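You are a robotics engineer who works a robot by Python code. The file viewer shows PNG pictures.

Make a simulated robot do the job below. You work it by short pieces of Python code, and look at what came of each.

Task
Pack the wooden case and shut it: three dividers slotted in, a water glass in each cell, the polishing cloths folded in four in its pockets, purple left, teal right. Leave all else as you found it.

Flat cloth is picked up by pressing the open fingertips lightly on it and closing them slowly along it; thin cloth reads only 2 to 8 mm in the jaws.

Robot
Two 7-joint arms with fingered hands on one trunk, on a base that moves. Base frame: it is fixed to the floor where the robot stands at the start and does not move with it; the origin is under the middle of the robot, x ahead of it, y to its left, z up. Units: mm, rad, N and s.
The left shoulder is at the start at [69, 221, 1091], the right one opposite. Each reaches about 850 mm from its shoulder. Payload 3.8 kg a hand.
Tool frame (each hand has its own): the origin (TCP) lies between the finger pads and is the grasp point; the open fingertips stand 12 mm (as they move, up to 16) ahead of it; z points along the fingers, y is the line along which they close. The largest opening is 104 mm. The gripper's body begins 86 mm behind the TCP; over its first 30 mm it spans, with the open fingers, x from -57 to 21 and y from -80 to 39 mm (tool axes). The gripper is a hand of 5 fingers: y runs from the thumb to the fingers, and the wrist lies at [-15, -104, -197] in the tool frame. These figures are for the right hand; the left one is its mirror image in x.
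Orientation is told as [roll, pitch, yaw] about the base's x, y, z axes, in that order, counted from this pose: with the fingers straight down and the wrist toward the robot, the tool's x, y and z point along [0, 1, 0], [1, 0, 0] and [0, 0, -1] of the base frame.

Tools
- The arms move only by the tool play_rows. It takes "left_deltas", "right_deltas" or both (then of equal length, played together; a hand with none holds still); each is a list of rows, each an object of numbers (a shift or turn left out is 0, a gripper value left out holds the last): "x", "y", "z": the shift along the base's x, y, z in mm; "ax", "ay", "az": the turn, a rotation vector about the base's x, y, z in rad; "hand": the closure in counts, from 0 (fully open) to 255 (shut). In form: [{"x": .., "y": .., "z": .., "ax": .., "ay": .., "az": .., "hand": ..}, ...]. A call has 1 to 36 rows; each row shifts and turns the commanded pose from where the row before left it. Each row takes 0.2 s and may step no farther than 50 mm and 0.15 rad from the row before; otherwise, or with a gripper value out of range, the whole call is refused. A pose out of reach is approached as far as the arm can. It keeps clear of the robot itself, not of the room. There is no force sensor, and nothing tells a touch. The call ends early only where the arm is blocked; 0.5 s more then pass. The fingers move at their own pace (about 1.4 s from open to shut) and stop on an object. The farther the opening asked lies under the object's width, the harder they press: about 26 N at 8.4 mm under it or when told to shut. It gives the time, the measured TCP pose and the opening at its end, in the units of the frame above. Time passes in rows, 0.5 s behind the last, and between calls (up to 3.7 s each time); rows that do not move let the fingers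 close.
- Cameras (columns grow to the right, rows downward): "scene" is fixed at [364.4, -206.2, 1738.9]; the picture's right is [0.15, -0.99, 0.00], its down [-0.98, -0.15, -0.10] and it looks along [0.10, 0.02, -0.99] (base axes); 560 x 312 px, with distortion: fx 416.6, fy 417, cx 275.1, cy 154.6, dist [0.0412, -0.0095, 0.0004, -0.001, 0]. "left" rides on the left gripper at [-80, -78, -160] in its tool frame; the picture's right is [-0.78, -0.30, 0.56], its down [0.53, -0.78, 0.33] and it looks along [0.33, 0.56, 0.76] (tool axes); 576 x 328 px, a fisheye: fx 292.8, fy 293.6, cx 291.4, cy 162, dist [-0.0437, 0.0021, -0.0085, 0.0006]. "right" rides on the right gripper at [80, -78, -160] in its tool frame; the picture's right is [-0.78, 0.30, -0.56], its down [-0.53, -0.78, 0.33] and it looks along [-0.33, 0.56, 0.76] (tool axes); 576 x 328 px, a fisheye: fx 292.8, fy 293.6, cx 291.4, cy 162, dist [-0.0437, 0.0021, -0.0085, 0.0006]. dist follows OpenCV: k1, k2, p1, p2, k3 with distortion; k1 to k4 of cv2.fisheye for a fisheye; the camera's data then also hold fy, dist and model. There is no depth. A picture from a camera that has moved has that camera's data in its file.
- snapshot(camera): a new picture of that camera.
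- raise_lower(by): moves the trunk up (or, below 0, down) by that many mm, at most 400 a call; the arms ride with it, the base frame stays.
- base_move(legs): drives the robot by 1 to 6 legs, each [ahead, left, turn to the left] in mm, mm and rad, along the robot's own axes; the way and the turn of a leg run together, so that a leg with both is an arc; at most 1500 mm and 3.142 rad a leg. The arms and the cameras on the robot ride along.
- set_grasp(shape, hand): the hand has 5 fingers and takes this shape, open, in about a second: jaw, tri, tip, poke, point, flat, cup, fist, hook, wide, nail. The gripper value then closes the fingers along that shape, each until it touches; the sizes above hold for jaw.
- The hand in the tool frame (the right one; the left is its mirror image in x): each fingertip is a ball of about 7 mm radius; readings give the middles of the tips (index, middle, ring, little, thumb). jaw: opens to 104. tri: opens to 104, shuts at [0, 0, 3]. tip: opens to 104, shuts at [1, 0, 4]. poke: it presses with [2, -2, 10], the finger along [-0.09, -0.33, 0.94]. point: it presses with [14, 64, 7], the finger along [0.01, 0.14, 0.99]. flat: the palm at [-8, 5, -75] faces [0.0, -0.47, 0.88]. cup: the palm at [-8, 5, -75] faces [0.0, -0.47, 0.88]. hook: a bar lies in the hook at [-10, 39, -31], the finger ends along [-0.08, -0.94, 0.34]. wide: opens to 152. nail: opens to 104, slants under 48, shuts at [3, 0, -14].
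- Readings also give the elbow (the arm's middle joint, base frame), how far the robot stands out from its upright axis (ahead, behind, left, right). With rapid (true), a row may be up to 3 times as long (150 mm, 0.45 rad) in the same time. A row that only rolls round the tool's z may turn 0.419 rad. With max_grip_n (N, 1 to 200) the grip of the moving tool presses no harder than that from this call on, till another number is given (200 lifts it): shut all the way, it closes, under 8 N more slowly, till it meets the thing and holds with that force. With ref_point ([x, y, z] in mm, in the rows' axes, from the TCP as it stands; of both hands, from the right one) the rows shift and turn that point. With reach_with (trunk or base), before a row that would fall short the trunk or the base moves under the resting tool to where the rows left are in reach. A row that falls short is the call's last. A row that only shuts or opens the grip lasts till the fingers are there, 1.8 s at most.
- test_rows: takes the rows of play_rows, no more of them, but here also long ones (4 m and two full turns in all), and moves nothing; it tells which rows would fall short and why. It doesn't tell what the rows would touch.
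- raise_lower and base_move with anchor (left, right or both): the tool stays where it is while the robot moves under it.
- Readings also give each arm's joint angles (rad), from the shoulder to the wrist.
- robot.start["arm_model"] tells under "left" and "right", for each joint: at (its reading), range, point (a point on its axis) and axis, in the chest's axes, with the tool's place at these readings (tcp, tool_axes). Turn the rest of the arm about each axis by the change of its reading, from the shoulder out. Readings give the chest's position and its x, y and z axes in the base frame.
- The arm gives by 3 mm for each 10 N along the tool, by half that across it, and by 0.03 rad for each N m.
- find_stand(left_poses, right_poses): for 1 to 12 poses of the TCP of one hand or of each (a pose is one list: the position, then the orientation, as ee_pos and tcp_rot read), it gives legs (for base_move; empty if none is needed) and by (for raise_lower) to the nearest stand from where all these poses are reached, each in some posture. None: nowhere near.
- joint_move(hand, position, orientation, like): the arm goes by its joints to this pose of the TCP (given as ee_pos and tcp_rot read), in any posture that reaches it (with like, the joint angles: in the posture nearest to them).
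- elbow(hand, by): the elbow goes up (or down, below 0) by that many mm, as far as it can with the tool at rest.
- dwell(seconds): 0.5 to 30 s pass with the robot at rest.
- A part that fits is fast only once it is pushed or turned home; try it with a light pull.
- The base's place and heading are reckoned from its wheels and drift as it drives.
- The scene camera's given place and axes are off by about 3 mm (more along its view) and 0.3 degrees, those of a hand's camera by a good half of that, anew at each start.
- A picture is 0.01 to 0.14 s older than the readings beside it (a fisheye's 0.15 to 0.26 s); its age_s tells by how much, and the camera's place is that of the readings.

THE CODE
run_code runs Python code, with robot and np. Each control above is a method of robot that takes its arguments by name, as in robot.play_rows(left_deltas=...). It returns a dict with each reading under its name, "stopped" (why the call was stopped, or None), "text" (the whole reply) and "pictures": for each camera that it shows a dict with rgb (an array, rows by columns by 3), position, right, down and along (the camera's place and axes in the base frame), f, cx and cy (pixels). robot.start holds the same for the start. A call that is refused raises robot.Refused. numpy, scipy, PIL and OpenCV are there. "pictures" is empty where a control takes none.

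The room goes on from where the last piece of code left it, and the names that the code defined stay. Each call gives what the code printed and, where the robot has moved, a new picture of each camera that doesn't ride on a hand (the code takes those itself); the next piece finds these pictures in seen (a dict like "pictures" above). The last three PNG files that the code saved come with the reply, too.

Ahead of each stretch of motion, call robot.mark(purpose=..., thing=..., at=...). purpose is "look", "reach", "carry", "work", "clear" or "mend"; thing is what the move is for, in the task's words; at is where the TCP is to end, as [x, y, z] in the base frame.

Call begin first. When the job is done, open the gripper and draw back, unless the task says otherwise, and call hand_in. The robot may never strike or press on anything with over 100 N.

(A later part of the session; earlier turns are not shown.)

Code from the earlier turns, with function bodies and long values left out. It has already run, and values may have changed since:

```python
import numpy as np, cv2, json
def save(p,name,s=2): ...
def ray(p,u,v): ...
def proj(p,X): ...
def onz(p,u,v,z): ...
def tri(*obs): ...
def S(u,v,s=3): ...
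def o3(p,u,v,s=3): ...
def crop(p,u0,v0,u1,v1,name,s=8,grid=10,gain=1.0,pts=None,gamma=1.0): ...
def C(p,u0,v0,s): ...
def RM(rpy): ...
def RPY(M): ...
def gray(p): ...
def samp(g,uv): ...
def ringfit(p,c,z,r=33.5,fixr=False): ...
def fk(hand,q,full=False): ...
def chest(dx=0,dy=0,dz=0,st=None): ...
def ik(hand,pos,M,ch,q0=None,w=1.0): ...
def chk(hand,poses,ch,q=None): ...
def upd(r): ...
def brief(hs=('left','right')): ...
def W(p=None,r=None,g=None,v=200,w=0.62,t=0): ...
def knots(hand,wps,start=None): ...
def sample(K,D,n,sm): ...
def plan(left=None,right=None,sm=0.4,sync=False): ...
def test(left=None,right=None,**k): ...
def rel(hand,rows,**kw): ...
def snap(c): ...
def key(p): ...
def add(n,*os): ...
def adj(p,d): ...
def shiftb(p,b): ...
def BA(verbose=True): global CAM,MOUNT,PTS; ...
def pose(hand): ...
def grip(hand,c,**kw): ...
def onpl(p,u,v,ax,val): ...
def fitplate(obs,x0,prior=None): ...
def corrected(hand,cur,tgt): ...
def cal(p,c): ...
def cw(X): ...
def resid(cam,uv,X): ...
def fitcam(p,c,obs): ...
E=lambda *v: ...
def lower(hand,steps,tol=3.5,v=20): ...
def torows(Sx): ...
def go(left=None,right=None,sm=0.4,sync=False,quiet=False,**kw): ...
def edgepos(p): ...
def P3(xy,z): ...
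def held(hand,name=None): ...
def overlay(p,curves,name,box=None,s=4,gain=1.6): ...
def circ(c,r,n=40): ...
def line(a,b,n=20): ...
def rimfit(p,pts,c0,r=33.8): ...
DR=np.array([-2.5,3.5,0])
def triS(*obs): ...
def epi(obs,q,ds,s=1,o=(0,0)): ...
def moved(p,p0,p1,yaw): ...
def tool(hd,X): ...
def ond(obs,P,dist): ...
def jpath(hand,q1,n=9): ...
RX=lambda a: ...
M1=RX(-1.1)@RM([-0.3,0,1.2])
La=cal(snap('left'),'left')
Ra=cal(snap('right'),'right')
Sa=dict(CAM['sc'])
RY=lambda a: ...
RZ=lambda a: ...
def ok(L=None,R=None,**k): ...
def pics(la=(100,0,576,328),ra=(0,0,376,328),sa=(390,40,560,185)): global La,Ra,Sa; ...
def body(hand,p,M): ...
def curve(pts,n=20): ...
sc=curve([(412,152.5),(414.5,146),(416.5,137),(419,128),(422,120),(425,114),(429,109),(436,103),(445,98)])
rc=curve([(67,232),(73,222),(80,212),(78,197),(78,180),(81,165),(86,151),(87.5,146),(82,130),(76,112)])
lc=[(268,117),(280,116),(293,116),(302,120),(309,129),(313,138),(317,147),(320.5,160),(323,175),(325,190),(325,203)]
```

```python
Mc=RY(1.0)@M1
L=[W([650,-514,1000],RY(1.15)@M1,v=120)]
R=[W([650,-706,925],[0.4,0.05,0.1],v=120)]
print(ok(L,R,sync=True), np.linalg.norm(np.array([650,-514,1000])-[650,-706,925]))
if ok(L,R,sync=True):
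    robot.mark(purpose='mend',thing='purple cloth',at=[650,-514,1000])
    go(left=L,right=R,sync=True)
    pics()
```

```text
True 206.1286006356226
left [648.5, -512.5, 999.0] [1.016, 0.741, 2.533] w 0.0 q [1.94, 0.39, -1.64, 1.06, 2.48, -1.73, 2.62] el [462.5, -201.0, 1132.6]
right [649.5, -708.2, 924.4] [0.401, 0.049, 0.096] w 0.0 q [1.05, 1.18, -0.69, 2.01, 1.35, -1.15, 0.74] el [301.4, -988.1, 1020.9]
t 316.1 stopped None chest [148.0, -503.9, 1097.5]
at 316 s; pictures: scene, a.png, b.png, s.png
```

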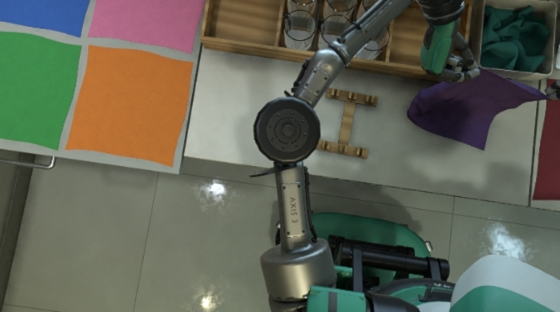

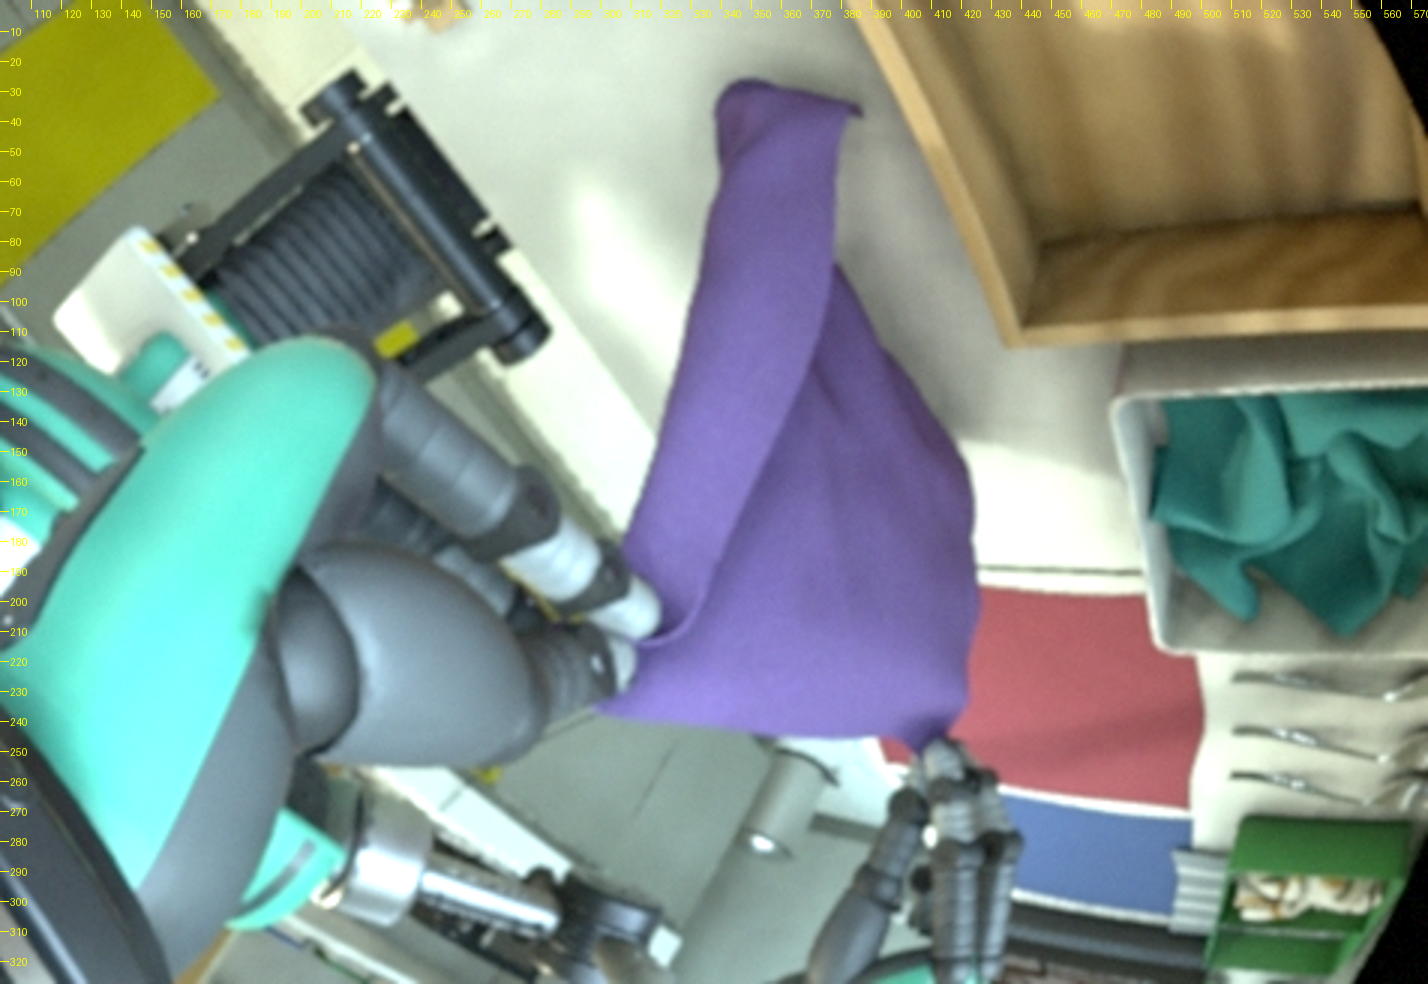

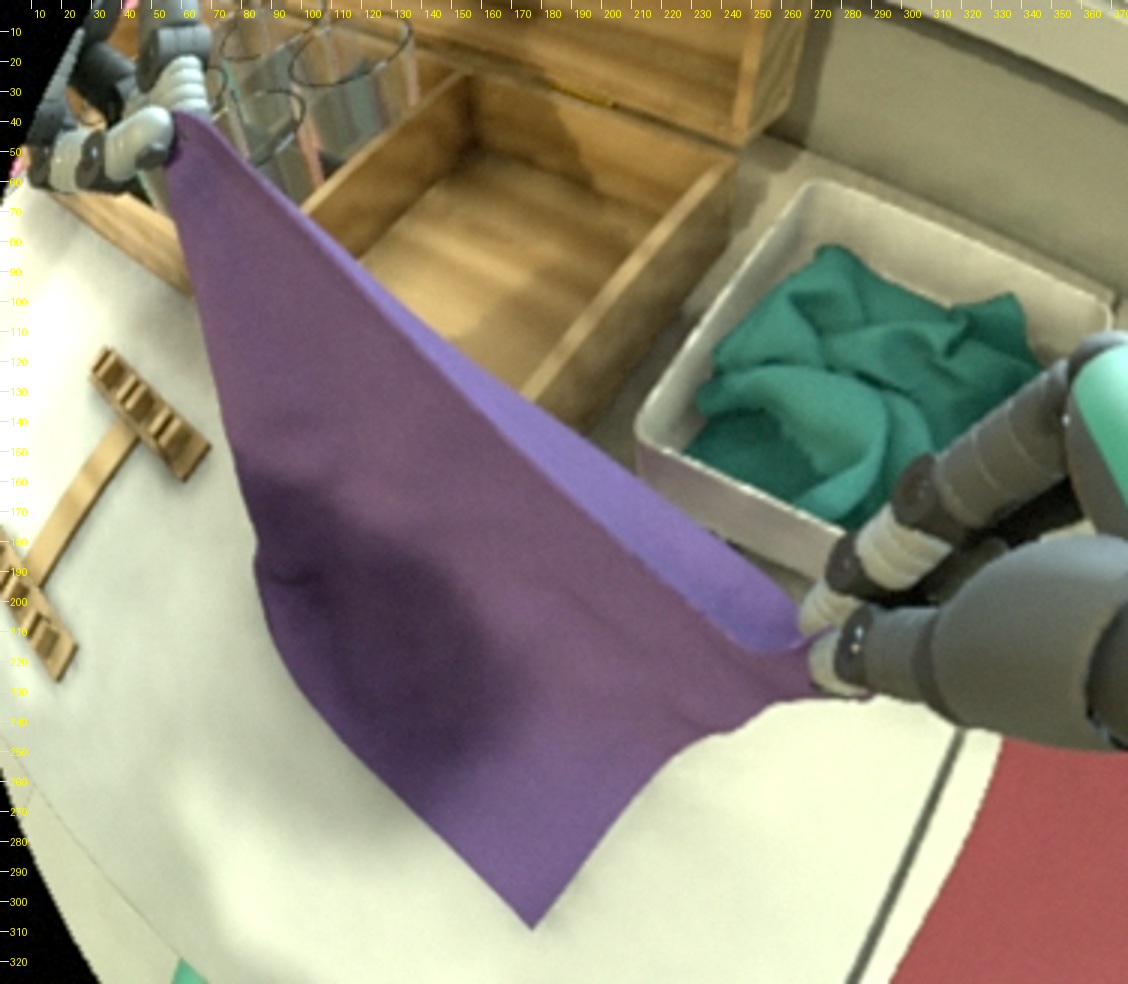

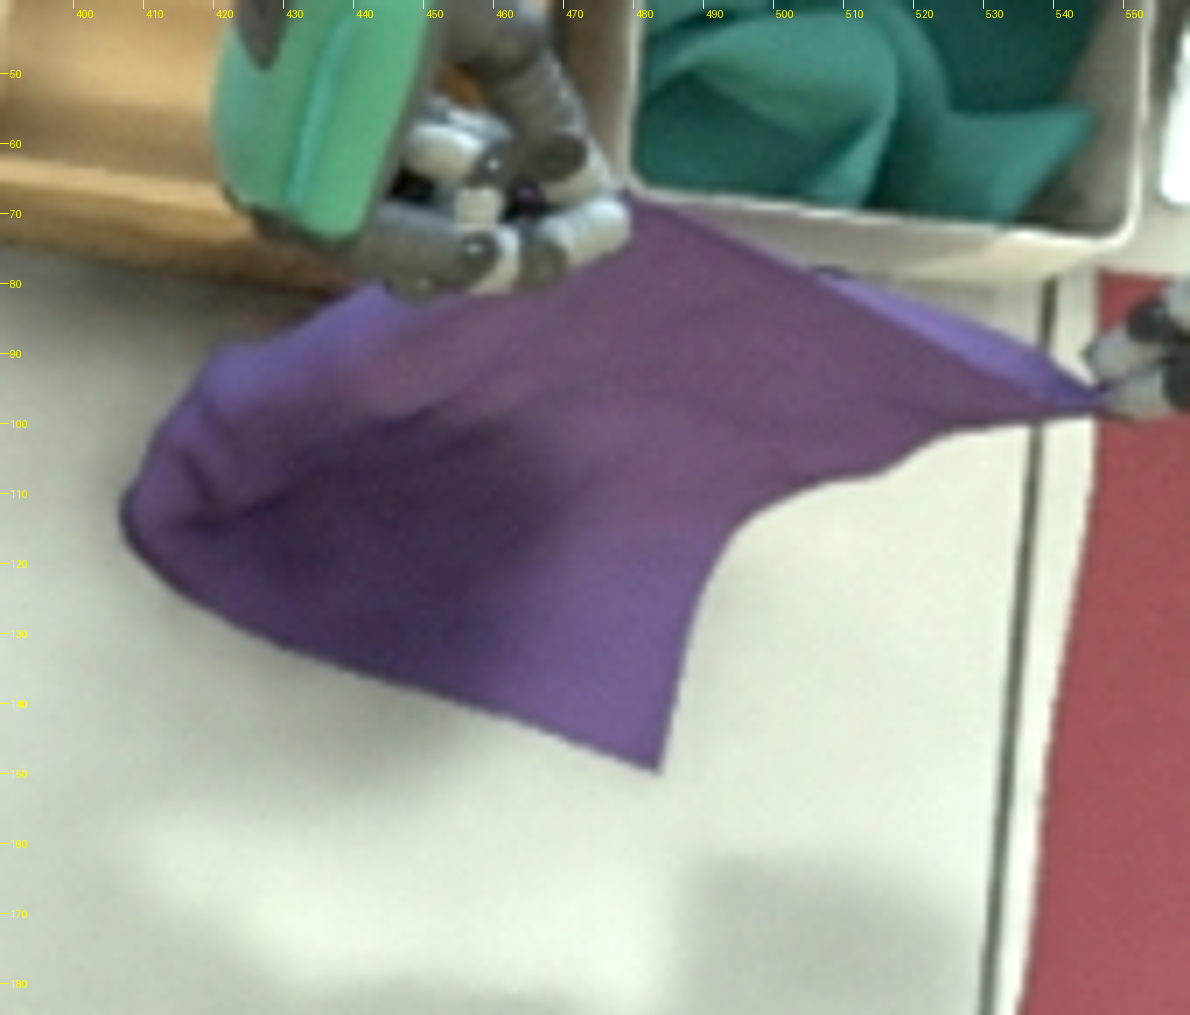

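```python
ML=RZ(0.35)@RY(1.3)@M1
L=[W([625,-510,1030],RZ(0.15)@RY(1.25)@M1,v=130),W([540,-505,1035],ML,v=130)]
R=[W([625,-712,1040],[0.4,0.25,0.05],v=130),W([540,-711,1080],[0.4,0.45,0.0],v=130)]
for ml in [ML,RZ(0.2)@RY(1.3)@M1,RY(1.3)@M1,RY(1.1)@M1]:
    L[1]['r']=ml
    print(ok(L,R,sync=True), body('left',[540,-505,1035],ml))
print(body('right',[540,-711,1080],RM([0.4,0.45,0])))
print(robot.start['arm_model']['left'])
```

```text
True {'cam': [638.0, -342.0, 1077.0], 'wrist': [601.0, -343.0, 1176.0], 'kn1': [510.0, -428.0, 1025.0], 'kn2': [474.0, -443.0, 1084.0], 'lit': [514.0, -469.0, 1091.0], 'th': [591.0, -426.0, 1090.0]}
True {'cam': [662.0, -358.0, 1077.0], 'wrist': [624.0, -353.0, 1176.0], 'kn1': [522.0, -425.0, 1025.0], 'kn2': [484.0, -434.0, 1084.0], 'lit': [519.0, -466.0, 1091.0], 'th': [602.0, -434.0, 1090.0]}
True {'cam': [688.0, -385.0, 1077.0], 'wrist': [653.0, -373.0, 1176.0], 'kn1': [538.0, -423.0, 1025.0], 'kn2': [499.0, -424.0, 1084.0], 'lit': [527.0, -462.0, 1091.0], 'th': [615.0, -448.0, 1090.0]}
True {'cam': [677.0, -385.0, 1106.0], 'wrist': [623.0, -373.0, 1195.0], 'kn1': [540.0, -423.0, 1025.0], 'kn2': [490.0, -424.0, 1075.0], 'lit': [517.0, -462.0, 1087.0], 'th': [602.0, -448.0, 1104.0]}
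{'cam': [547.0, -700.0, 1275.0], 'wrist': [523.0, -802.0, 1283.0], 'kn1': [608.0, -724.0, 1125.0], 'kn2': [594.0, -793.0, 1112.0], 'lit': [550.0, -774.0, 1112.0], 'th': [525.0, -732.0, 1186.0]}
{'at': [1.53397, 0.28222, -1.06221, 2.01236, 0.80931, -2.0101, 1.32279], 'range': [[-1.15192, 2.96706], [-0.40143, 2.56563], [-2.56563, 2.56563], [0.03491, 2.51327], [-2.86234, 2.86234], [-2.00713, 2.00713], [-3.00197, 3.00197]], 'point': [[39.7, 152.2, 0.2], [39.7, 221.2, 0.2], [123.8, 245.6, -2.9], [327.7, 277.7, 4.0], [338.4, 182.5, 56.1], [299.5, -13.2, 155.8], [341.0, -13.2, 119.6]], 'axis': [[0.0, -1.0, 0.0001], [0.0367, 0.0001, 0.9993], [-0.9598, -0.2785, 0.0352], [0.1035, -0.4678, -0.8778], [0.1743, 0.8774, -0.447], [-0.6374, -0.2455, -0.7304], [-0.7534, 0.0, 0.6575]], 'slides': [False, False, False, False, False, False, False], 'tcp': [442.4, -28.2, -15.7], 'tool_axes': [[-0.0001, 1.0, -0.0001], [0.9786, 0.0001, 0.206], [0.206, 0.0, -0.9786]]}
at 317 s; pictures: scene
```

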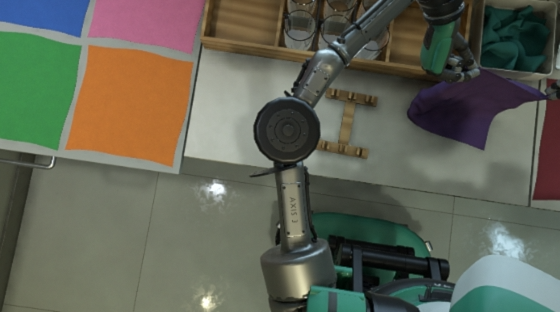

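```python
L[1]['r']=ML
robot.mark(purpose='mend',thing='purple cloth',at=[540,-505,1035])
go(left=L,right=R,sync=True)
pics(la=(100,0,576,328),ra=(0,0,376,328),sa=(390,40,560,185))
```

```text
left [539.5, -502.6, 1036.9] [1.126, 0.609, 2.951] w 0.0 q [2.29, 0.8, -1.94, 1.83, 2.79, -1.25, 3.0] el [382.5, -91.6, 1191.4]
right [539.1, -710.7, 1079.9] [0.401, 0.448, -0.001] w 0.0 q [1.54, 1.12, -0.68, 1.97, 1.79, -1.84, 1.09] el [334.5, -979.3, 1079.5]
t 319.5 stopped None chest [147.8, -503.9, 1097.7]
at 320 s; pictures: scene, a.png, b.png, s.png
```

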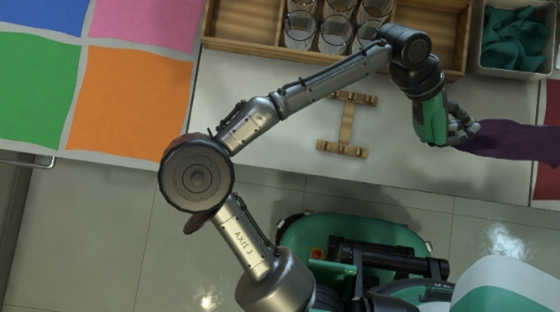

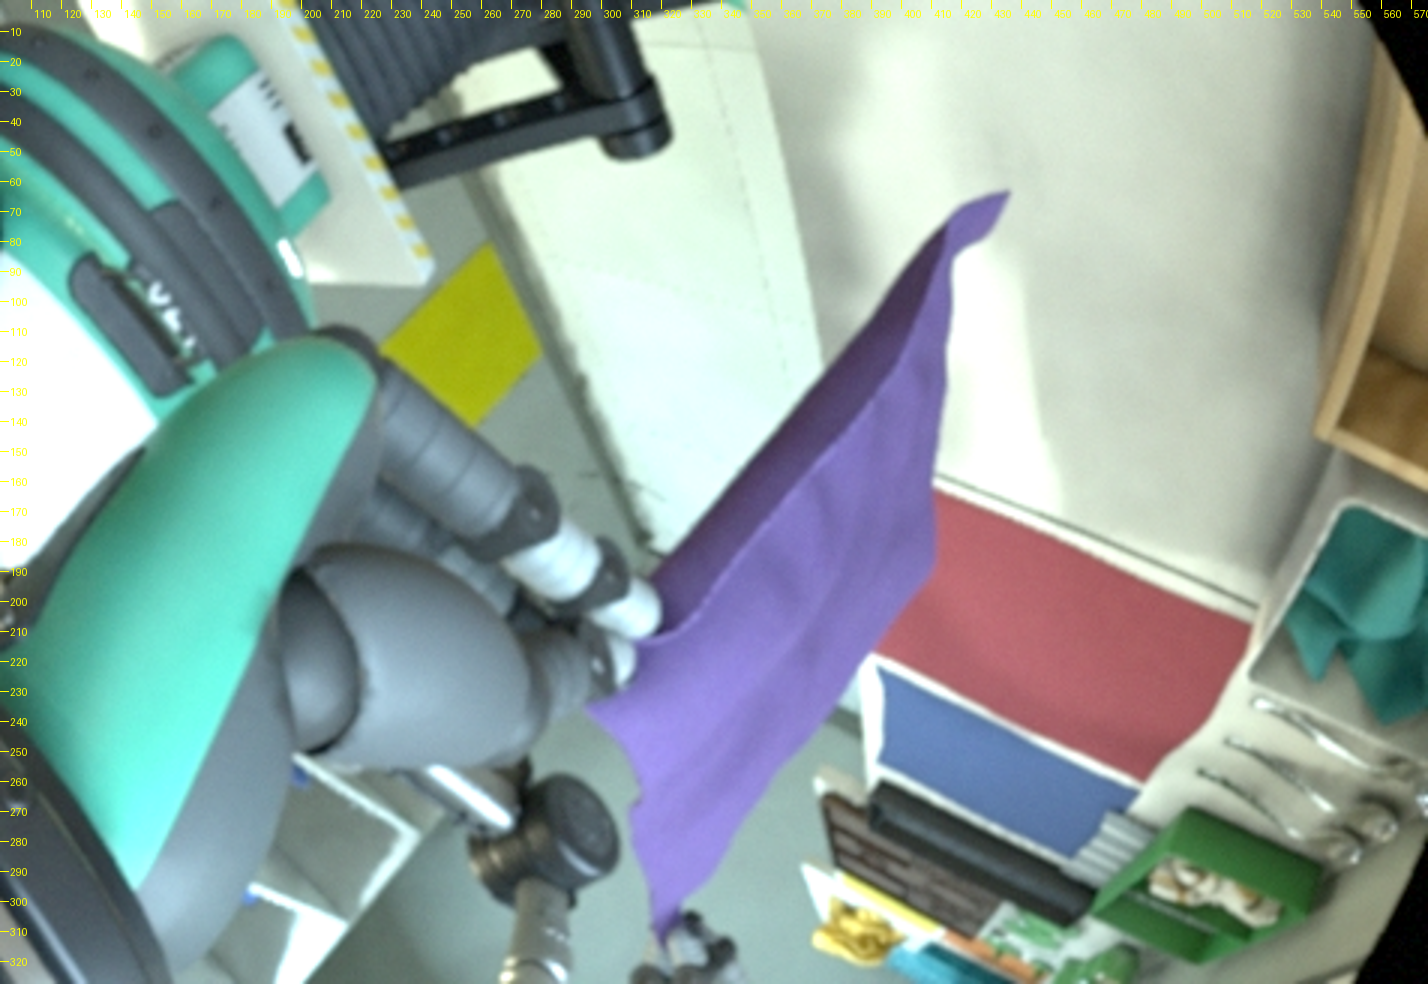

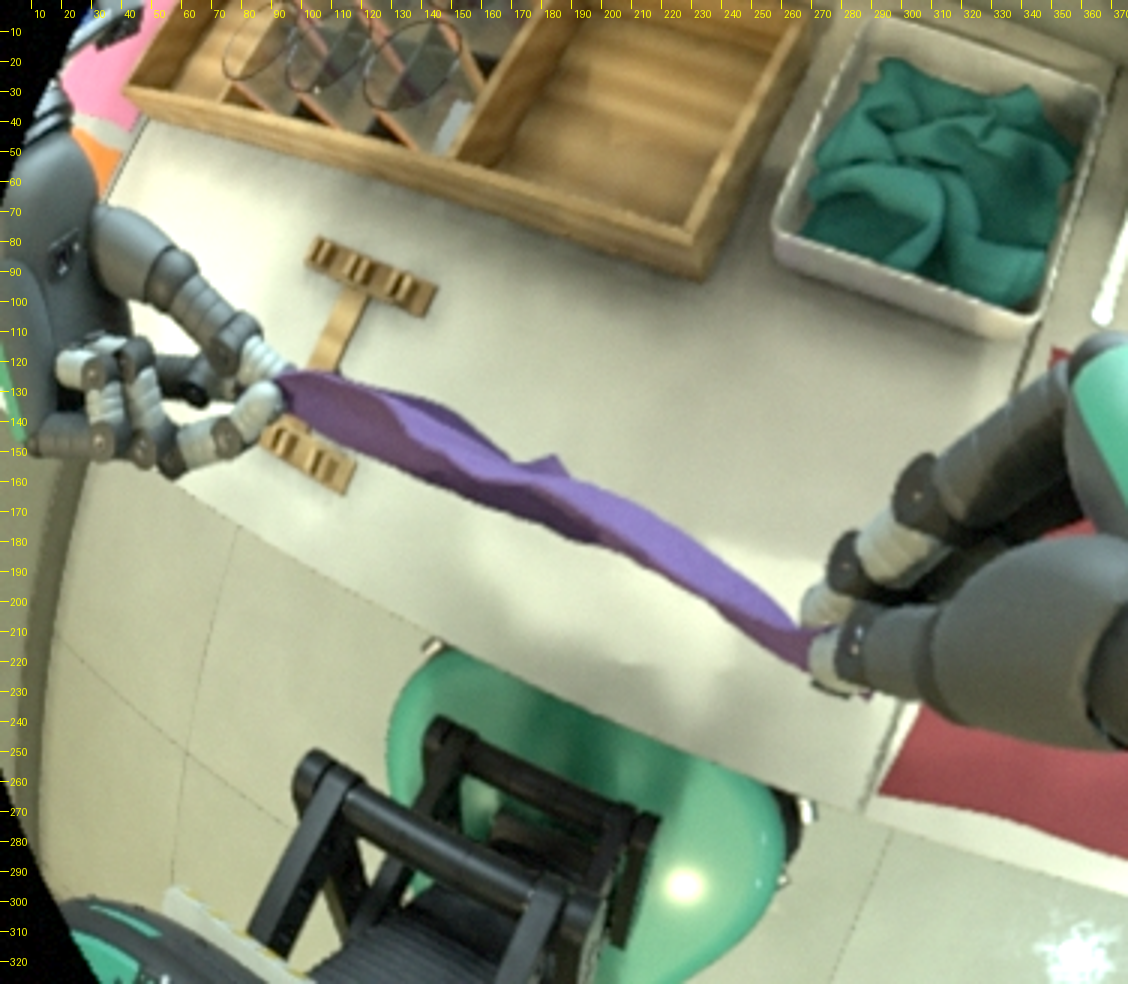

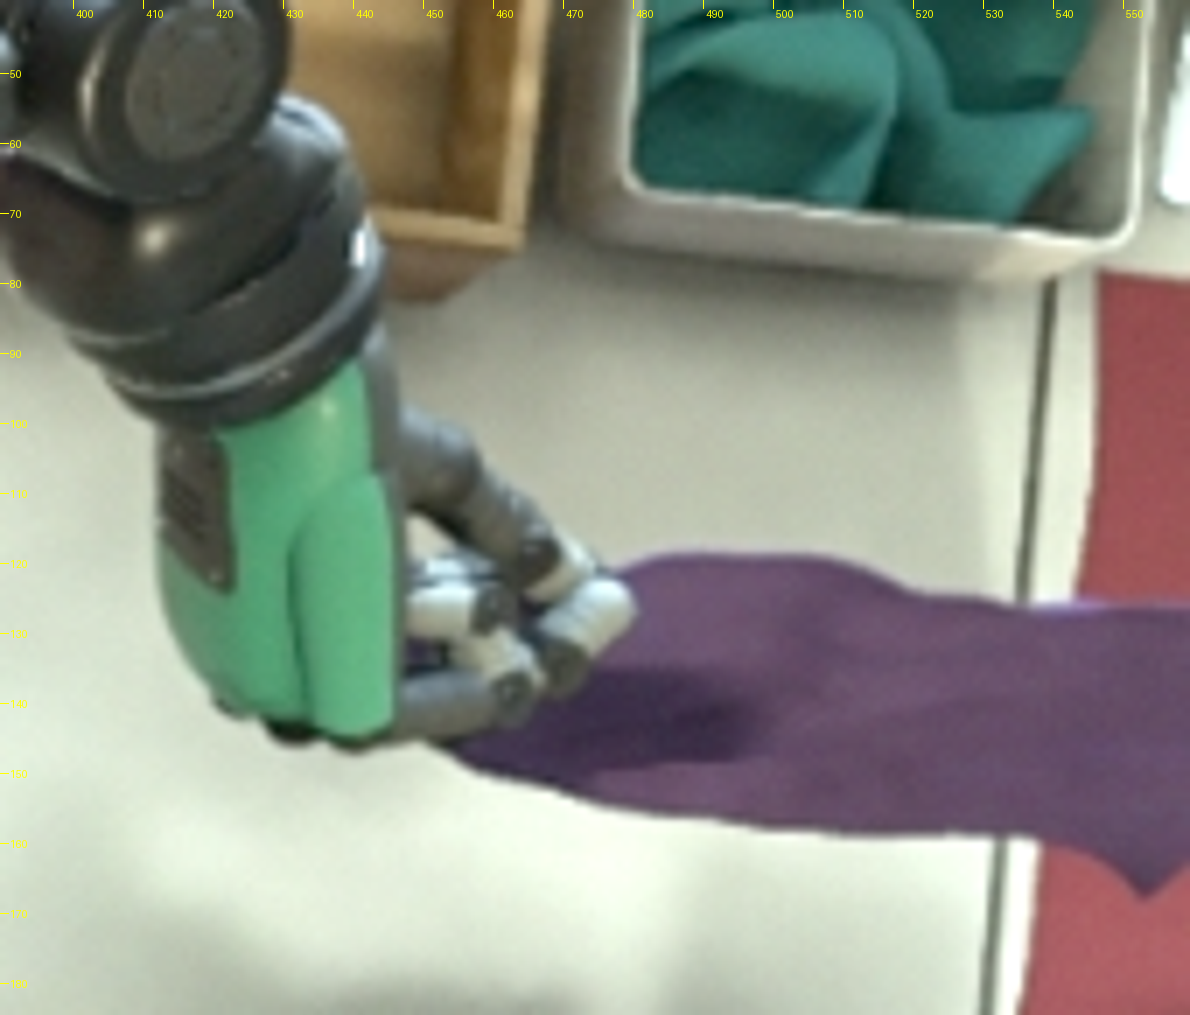

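```python
print(triS((La,436,63),(Ra,184.5,151)))
print(triS((La,411,189),(Sa,553,168)))
for p in [(430,78),(417,87),(416,110),(412,150),(415,75),(400,112),(370,153),(340,195)]:
    print(p, onpl(La,*p,[540,0,0],[1,0,0]).round(0) if True else '')
pics(la=(280,30,480,230),ra=(80,100,300,240),sa=(430,100,560,185))
crop(La,280,30,480,230,'a.png',5,gain=1.7,gamma=0.8)
crop(Ra,80,100,300,240,'b.png',5,gain=1.7,gamma=0.8)
```

```text
(array([ 560. , -530.8,  811.6]), [4.4, 4.4])
(array([ 523.8, -782.6,  824.8]), [5.2, 5.2])
Traceback (most recent call last):
  File "code149", line 4, in <module>
    print(p, onpl(La,*p,[540,0,0],[1,0,0]).round(0) if True else '')
             ~~~~^^^^^^^^^^^^^^^^^^^^^^^^^
  File "code16", line 12, in onpl
    o,d=ray(p,u,v); return o+d*(val-o[ax])/d[ax]
                                    ~^^^^
IndexError: index 540 is out of bounds for axis 0 with size 3
at 320 s; pictures: none, as the robot has not moved
```

```python
pics(la=(280,30,480,230),ra=(80,100,300,240),sa=(430,100,560,185))
crop(La,280,30,480,230,'a.png',5,gain=1.7,gamma=0.8)
crop(Ra,80,100,300,240,'b.png',5,gain=1.7,gamma=0.8)
```

```text
at 322 s; pictures: s.png, a.png, b.png
```

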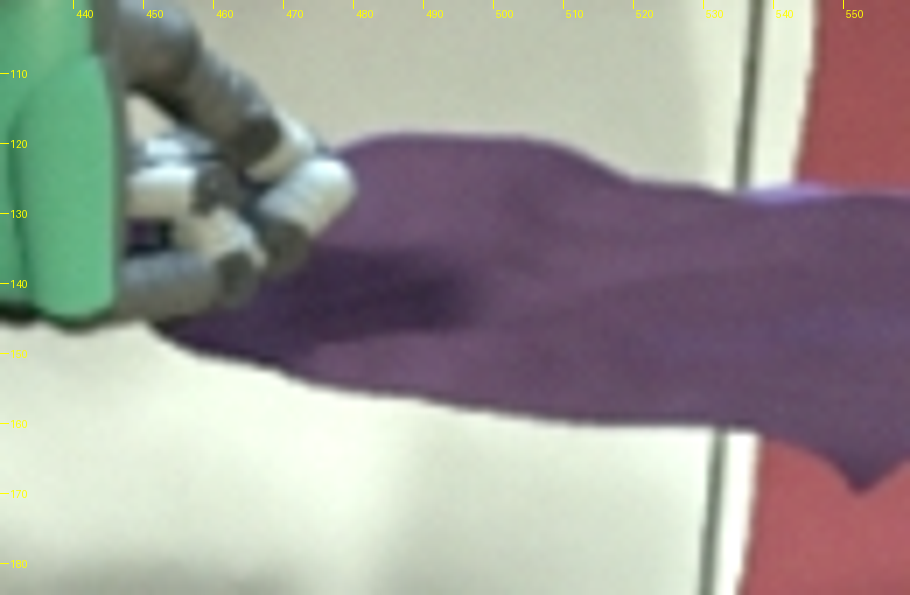

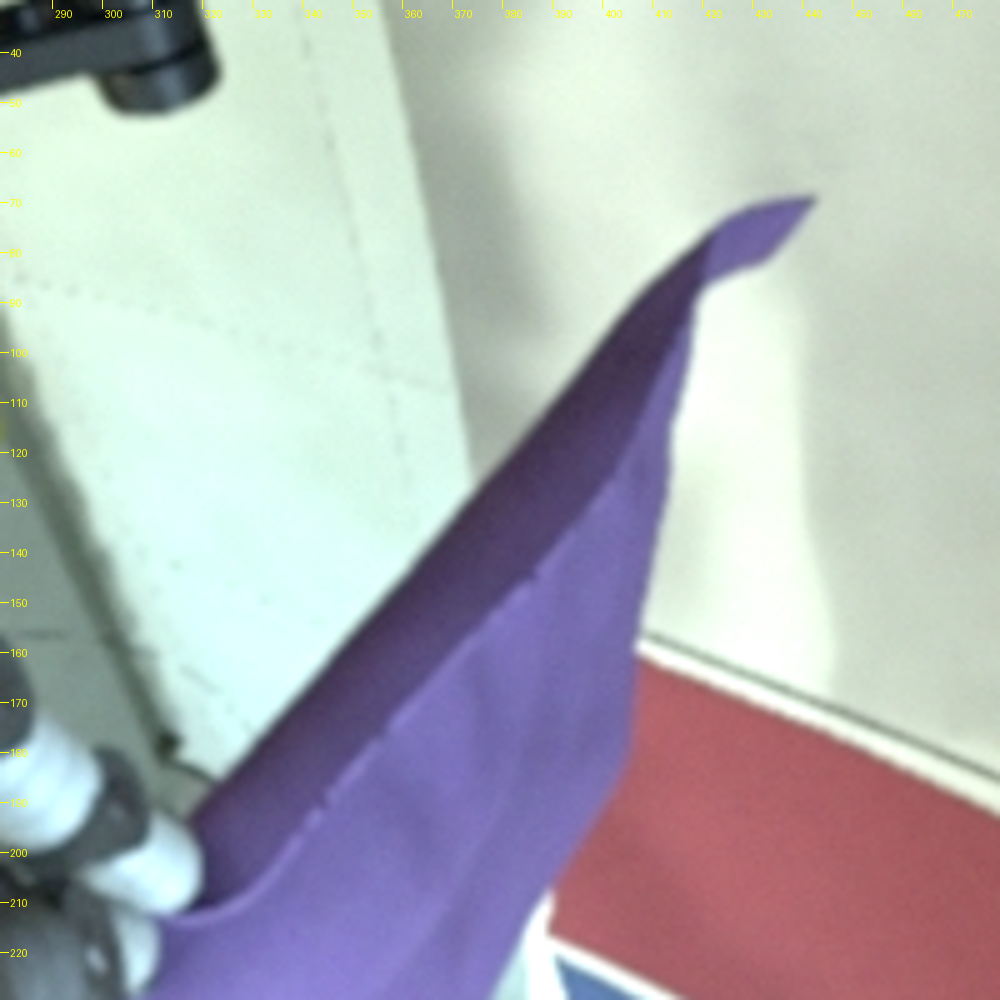

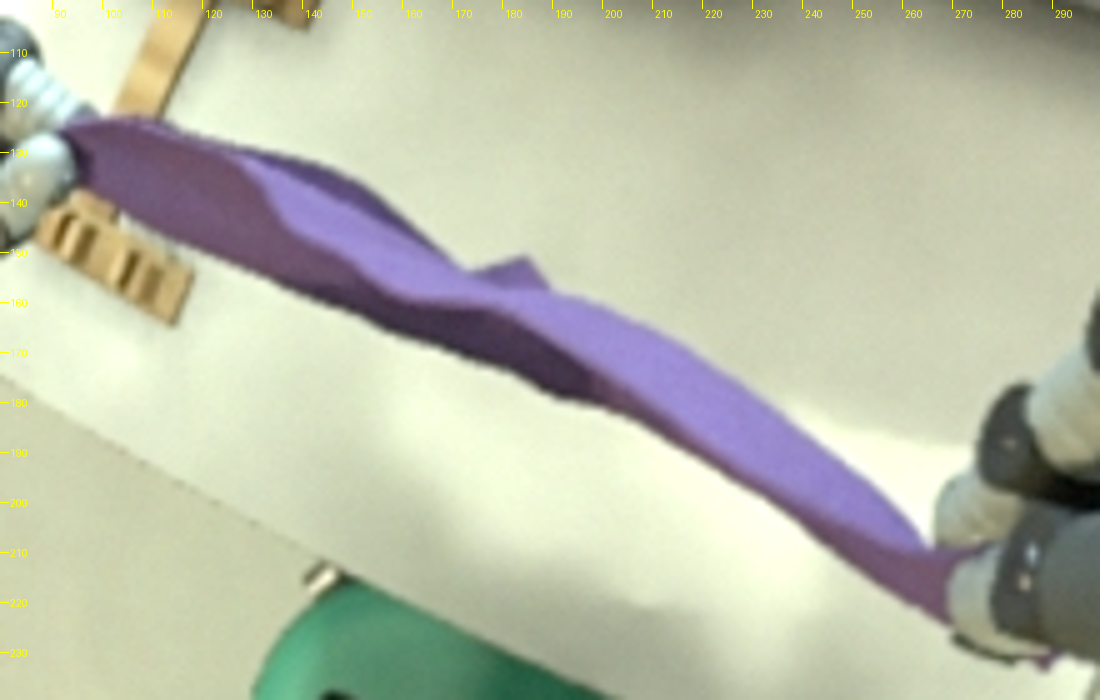

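```python
print(triS((La,443,68.5),(Ra,184.5,151)))
for p in [(443,68.5),(433,82),(421,87),(421,77),(415,110),(411,145),(405,182),(403,124),(386,145),(356,177),(330,209)]:
    print(p, onpl(La,*p,0,540).round(0), onpl(La,*p,0,560).round(0))
print(triS((La,405,182),(Sa,552,170)))
# bottom edge match scene<->left
sc=curve([(451,146),(458,150),(469,152),(475,155),(490,157),(510,160),(537,161),(547,165),(552,170),(559,166)])
for u,v in [(421,87),(418,97),(415,110),(413,130),(410,148),(407,165),(405,182)]:
    rs=[(sum(triS((La,u,v),(Sa,a,b))[1]),i) for i,(a,b) in enumerate(sc)]
    e,i=min(rs); print((u,v),triS((La,u,v),(Sa,*sc[i]))[0].round(0),round(e,1),sc[i].round(0))
```

```text
(array([ 564.7, -532.8,  812.9]), [0.6, 0.6])
(443, 68.5) [ 540. -600.  720.] [ 560. -547.  794.]
(433, 82) [ 540. -589.  772.] [ 560. -538.  835.]
(421, 87) [ 540. -562.  821.] [ 560. -517.  874.]
(421, 77) [ 540. -548.  820.] [ 560. -506.  873.]
(415, 110) [ 540. -581.  842.] [ 560. -532.  891.]
(411, 145) [ 540. -630.  855.] [ 560. -570.  901.]
(405, 182) [ 540. -689.  874.] [ 560. -618.  916.]
(403, 124) [ 540. -571.  877.] [ 560. -524.  919.]
(386, 145) [ 540. -562.  918.] [ 560. -517.  951.]
(356, 177) [ 540. -546.  972.] [ 560. -504.  994.]
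(330, 209) [ 540. -541. 1010.] [ 560. -500. 1024.]
(array([ 515. , -779.4,  821. ]), [0.3, 0.3])
(421, 87) [ 535. -574.  807.] 0.0 [454. 148.]
(418, 97) [ 531. -590.  808.] 0.4 [461. 151.]
(415, 110) [ 527. -612.  811.] 0.0 [472. 153.]
(413, 130) [ 525. -649.  814.] 0.2 [489. 157.]
(410, 148) [ 524. -681.  821.] 0.0 [506. 159.]
(407, 165) [ 524. -709.  833.] 0.2 [522. 160.]
(405, 182) [ 524. -748.  840.] 0.0 [542. 163.]
at 322 s; pictures: none, as the robot has not moved
```

```python
Mb=RX(0.1)@RZ(0.25)@RY(1.25)@M1
L=[W([540,-465,1004],Mb,v=110),W([570,-482,996],Mb,v=130),W([615,-497,984],RX(0.2)@RZ(0.25)@RY(1.25)@M1,v=130)]
R=[W([540,-671,1048],[0.4,0.45,0],v=110),W([570,-688,1037],[0.4,0.45,0],v=130),W([615,-705,1018],[0.4,0.4,0],v=130)]
if ok(L,R,sync=True):
    robot.mark(purpose='work',thing='purple cloth',at=[615,-497,984])
    go(left=L,right=R,sync=True)
    pics()
```

```text
left [613.8, -497.0, 981.8] [0.865, 0.58, 2.701] w 0.0 q [2.2, 0.52, -1.99, 1.42, 2.67, -1.47, 2.89] el [436.2, -163.6, 1188.2]
right [616.1, -705.4, 1017.3] [0.401, 0.404, 0.0] w 0.0 q [1.45, 1.01, -0.77, 1.82, 1.57, -1.69, 0.95] el [356.7, -960.3, 1051.4]
t 324.5 stopped None chest [148.0, -503.9, 1097.5]
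at 325 s; pictures: scene, a.png, b.png, s.png
```

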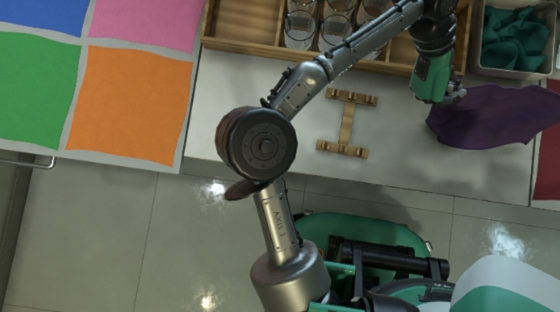

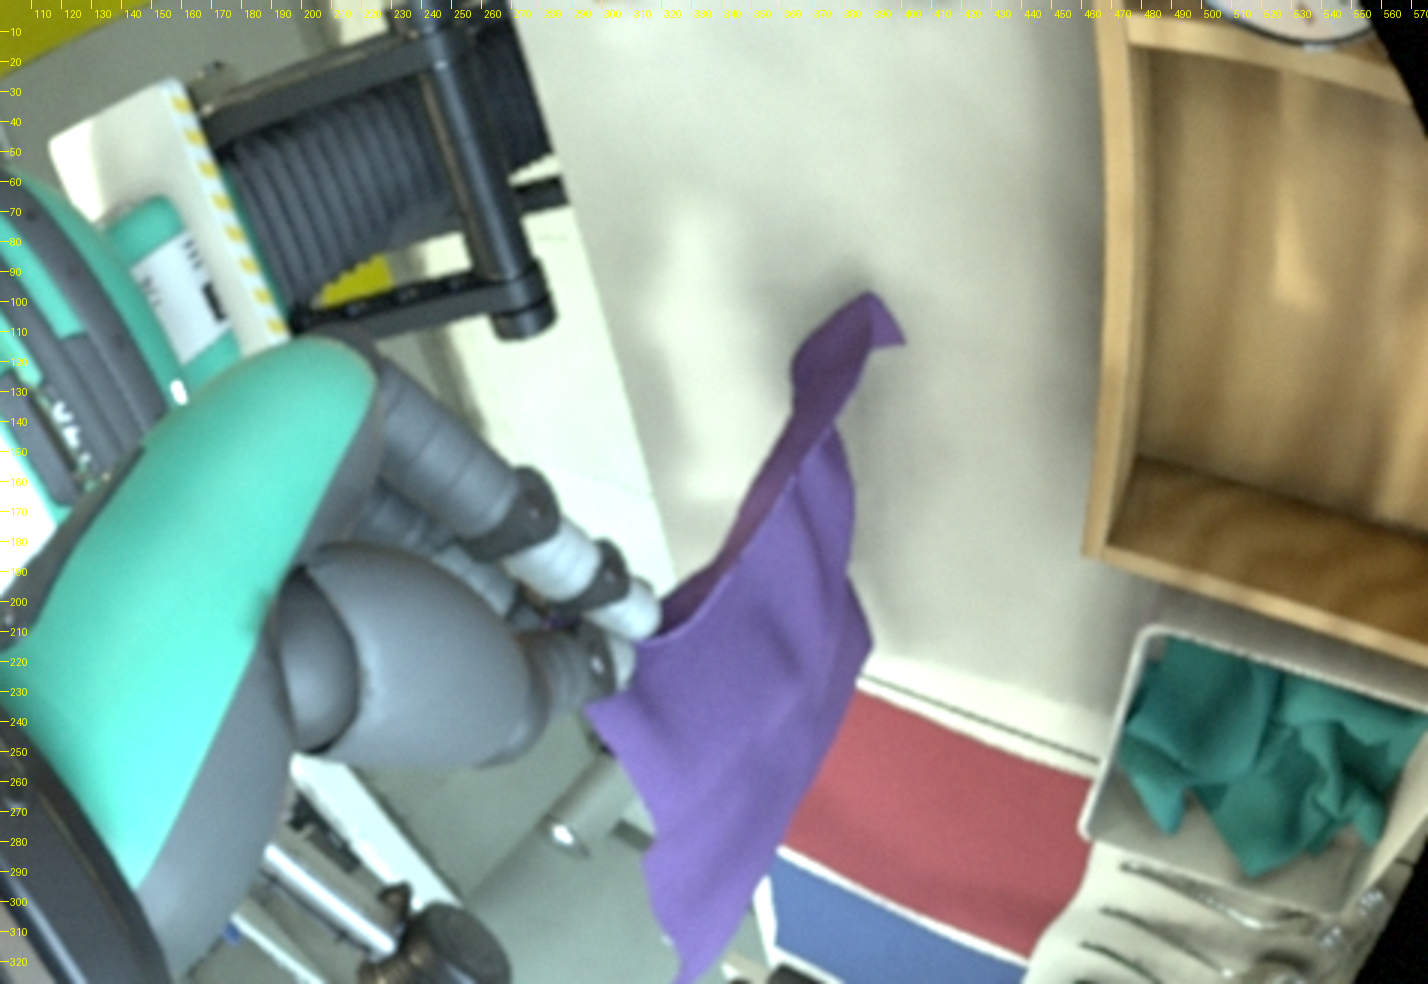

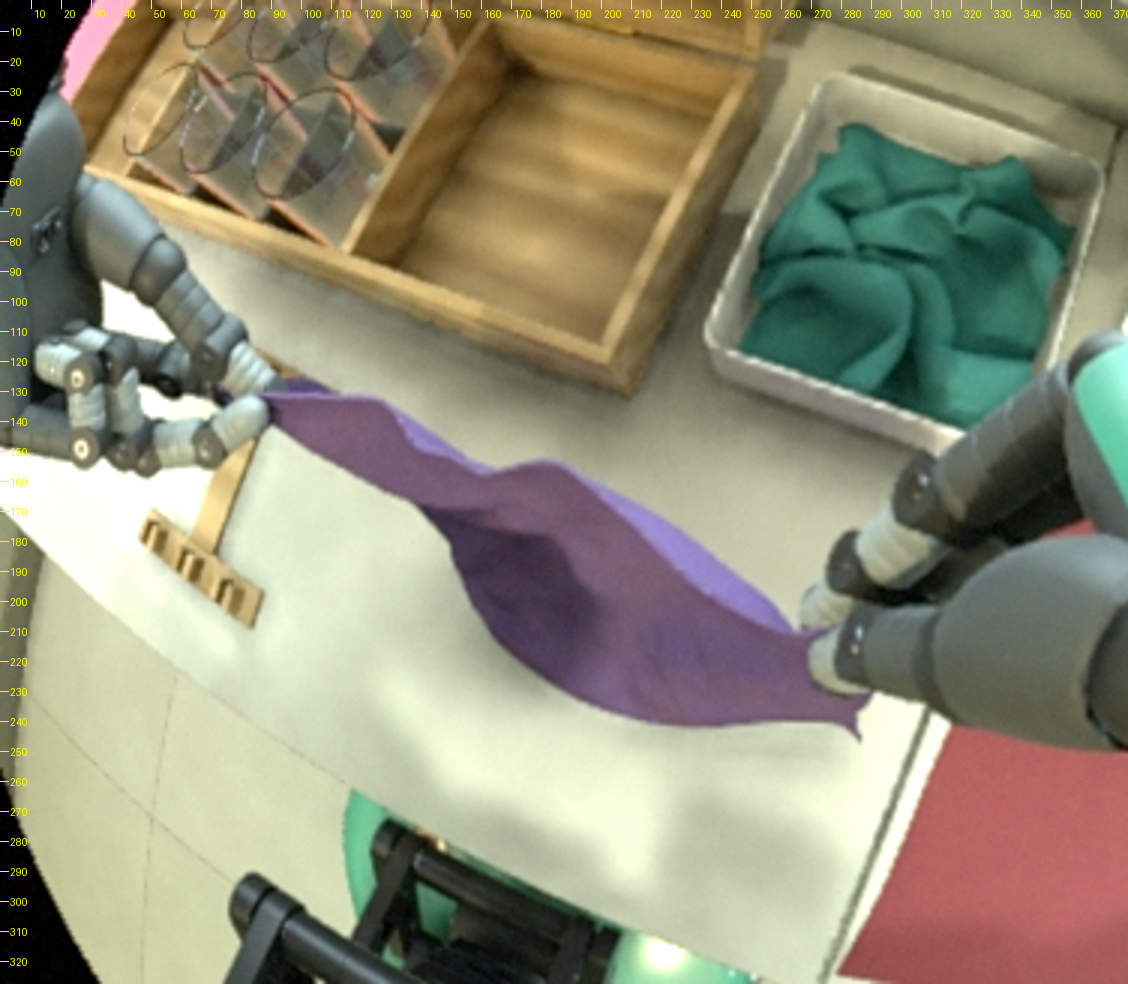

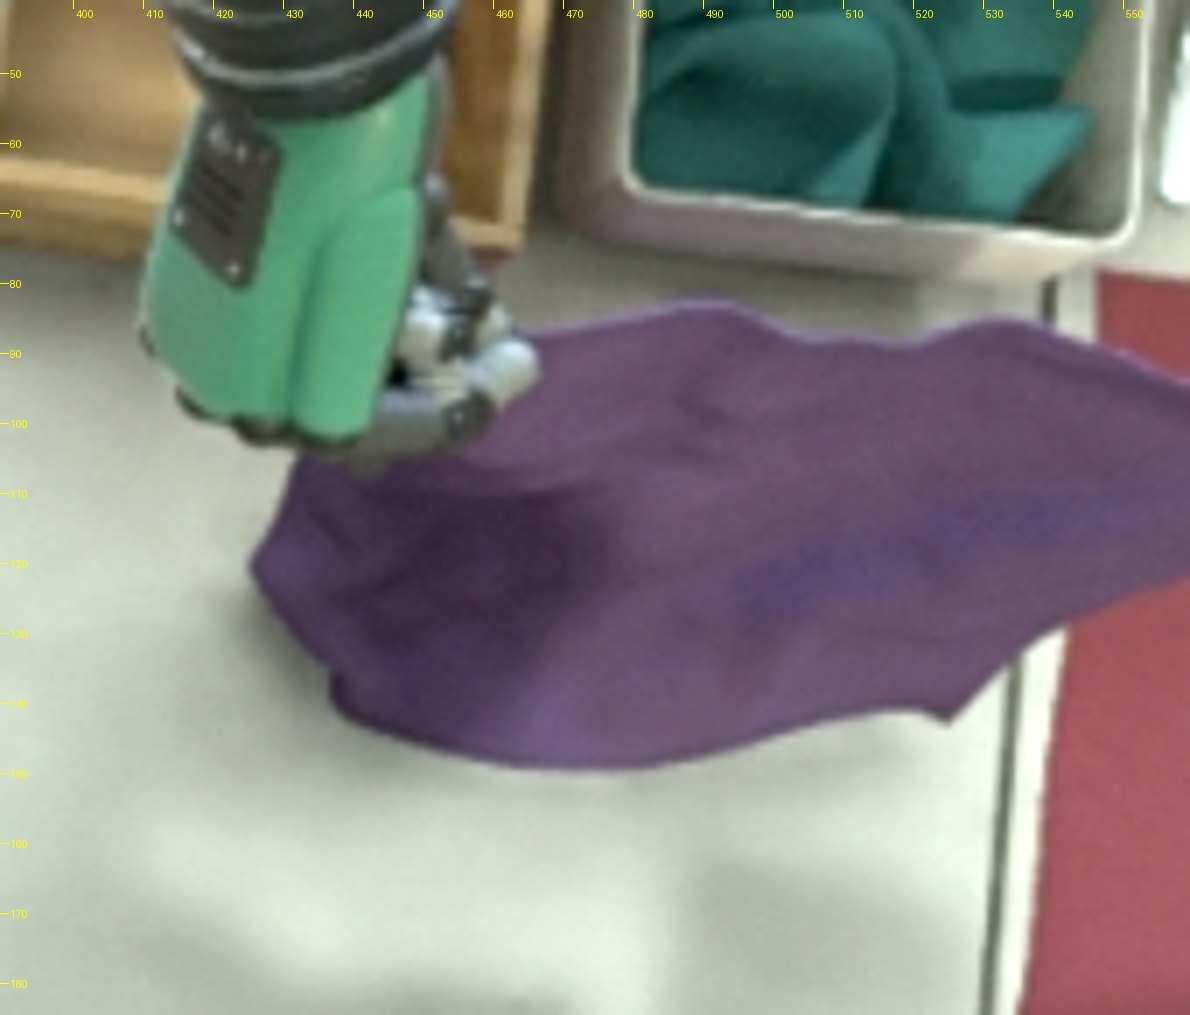

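```python
print('foldpt',triS((La,390,97),(Sa,425.3,120)))
print('tip',onz(La,401,114,777).round(0),onz(La,401,114,790).round(0))
print('notch',triS((La,364,122),(Sa,437,140)))
print('right corner',triS((Sa,525,143),(Ra,286,247)))
crop(La,330,80,420,190,'a.png',9,gain=2.0,gamma=0.8)
```

```text
foldpt (array([ 591.7, -510.2,  792.9]), [1.3, 1.3])
tip [ 597. -542.  777.] [ 603. -533.  790.]
notch (array([ 551.6, -545.5,  794.5]), [5.9, 5.9])
right corner (array([ 573.6, -736.4,  787.2]), [1.0, 1.0])
at 325 s; pictures: a.png
```

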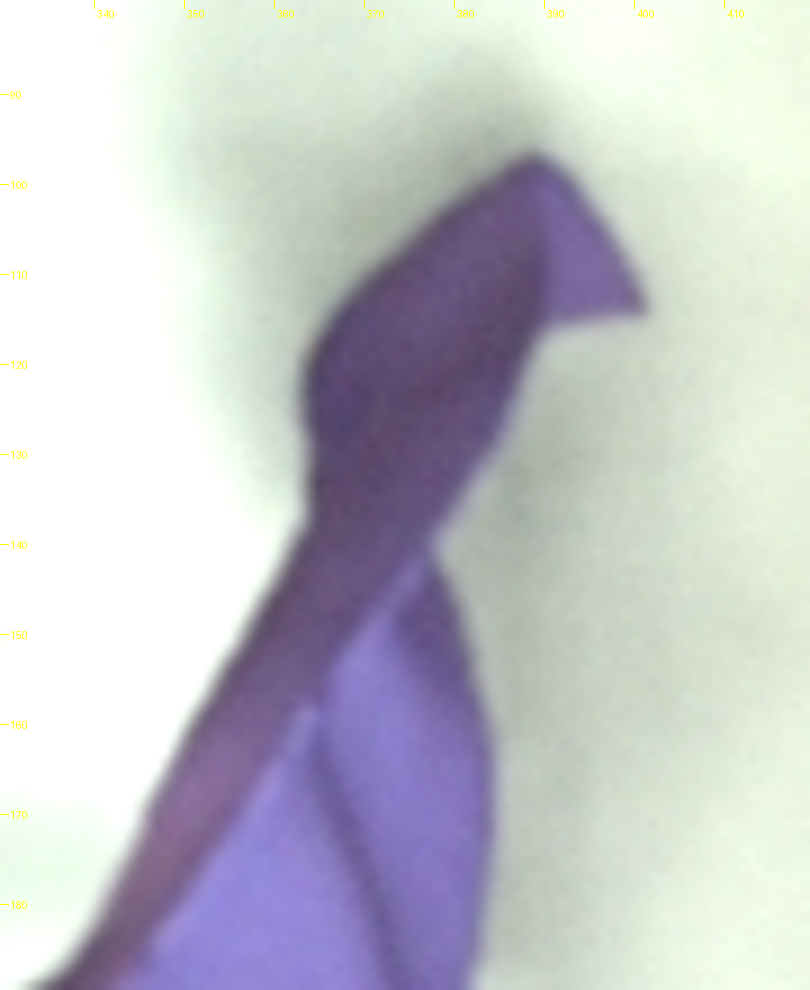

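```python
Md=RX(0.2)@RZ(0.2)@RY(1.1)@M1
L=[W([622,-497,955],Md,v=110),W([632,-497,912],RX(0.2)@RZ(0.1)@RY(0.9)@M1,v=110)]
R=[W([620,-706,965],[0.4,0.3,0],v=110),W([630,-707,912],[0.4,0.15,0.05],v=110)]
print(body('left',L[1]['p'],L[1]['r']))
if ok(L,R,sync=True):
    robot.mark(purpose='work',thing='purple cloth',at=[632,-497,912])
    go(left=L,right=R,sync=True)
    pics()
```

```text
{'cam': [740.0, -388.0, 1033.0], 'wrist': [668.0, -398.0, 1109.0], 'kn1': [626.0, -414.0, 918.0], 'kn2': [567.0, -429.0, 956.0], 'lit': [595.0, -468.0, 965.0], 'th': [673.0, -452.0, 1003.0]}
left [632.3, -498.3, 912.5] [0.562, 0.784, 2.295] w 0.0 q [2.16, 0.48, -2.04, 1.49, 2.4, -1.28, 2.68] el [444.6, -171.2, 1181.8]
right [629.1, -707.4, 912.9] [0.404, 0.149, 0.055] w 0.0 q [1.11, 1.22, -0.78, 2.03, 1.38, -1.18, 0.83] el [295.3, -994.6, 1032.1]
t 327.8 stopped None chest [147.9, -503.4, 1099.4]
at 328 s; pictures: scene, a.png, b.png, s.png
```

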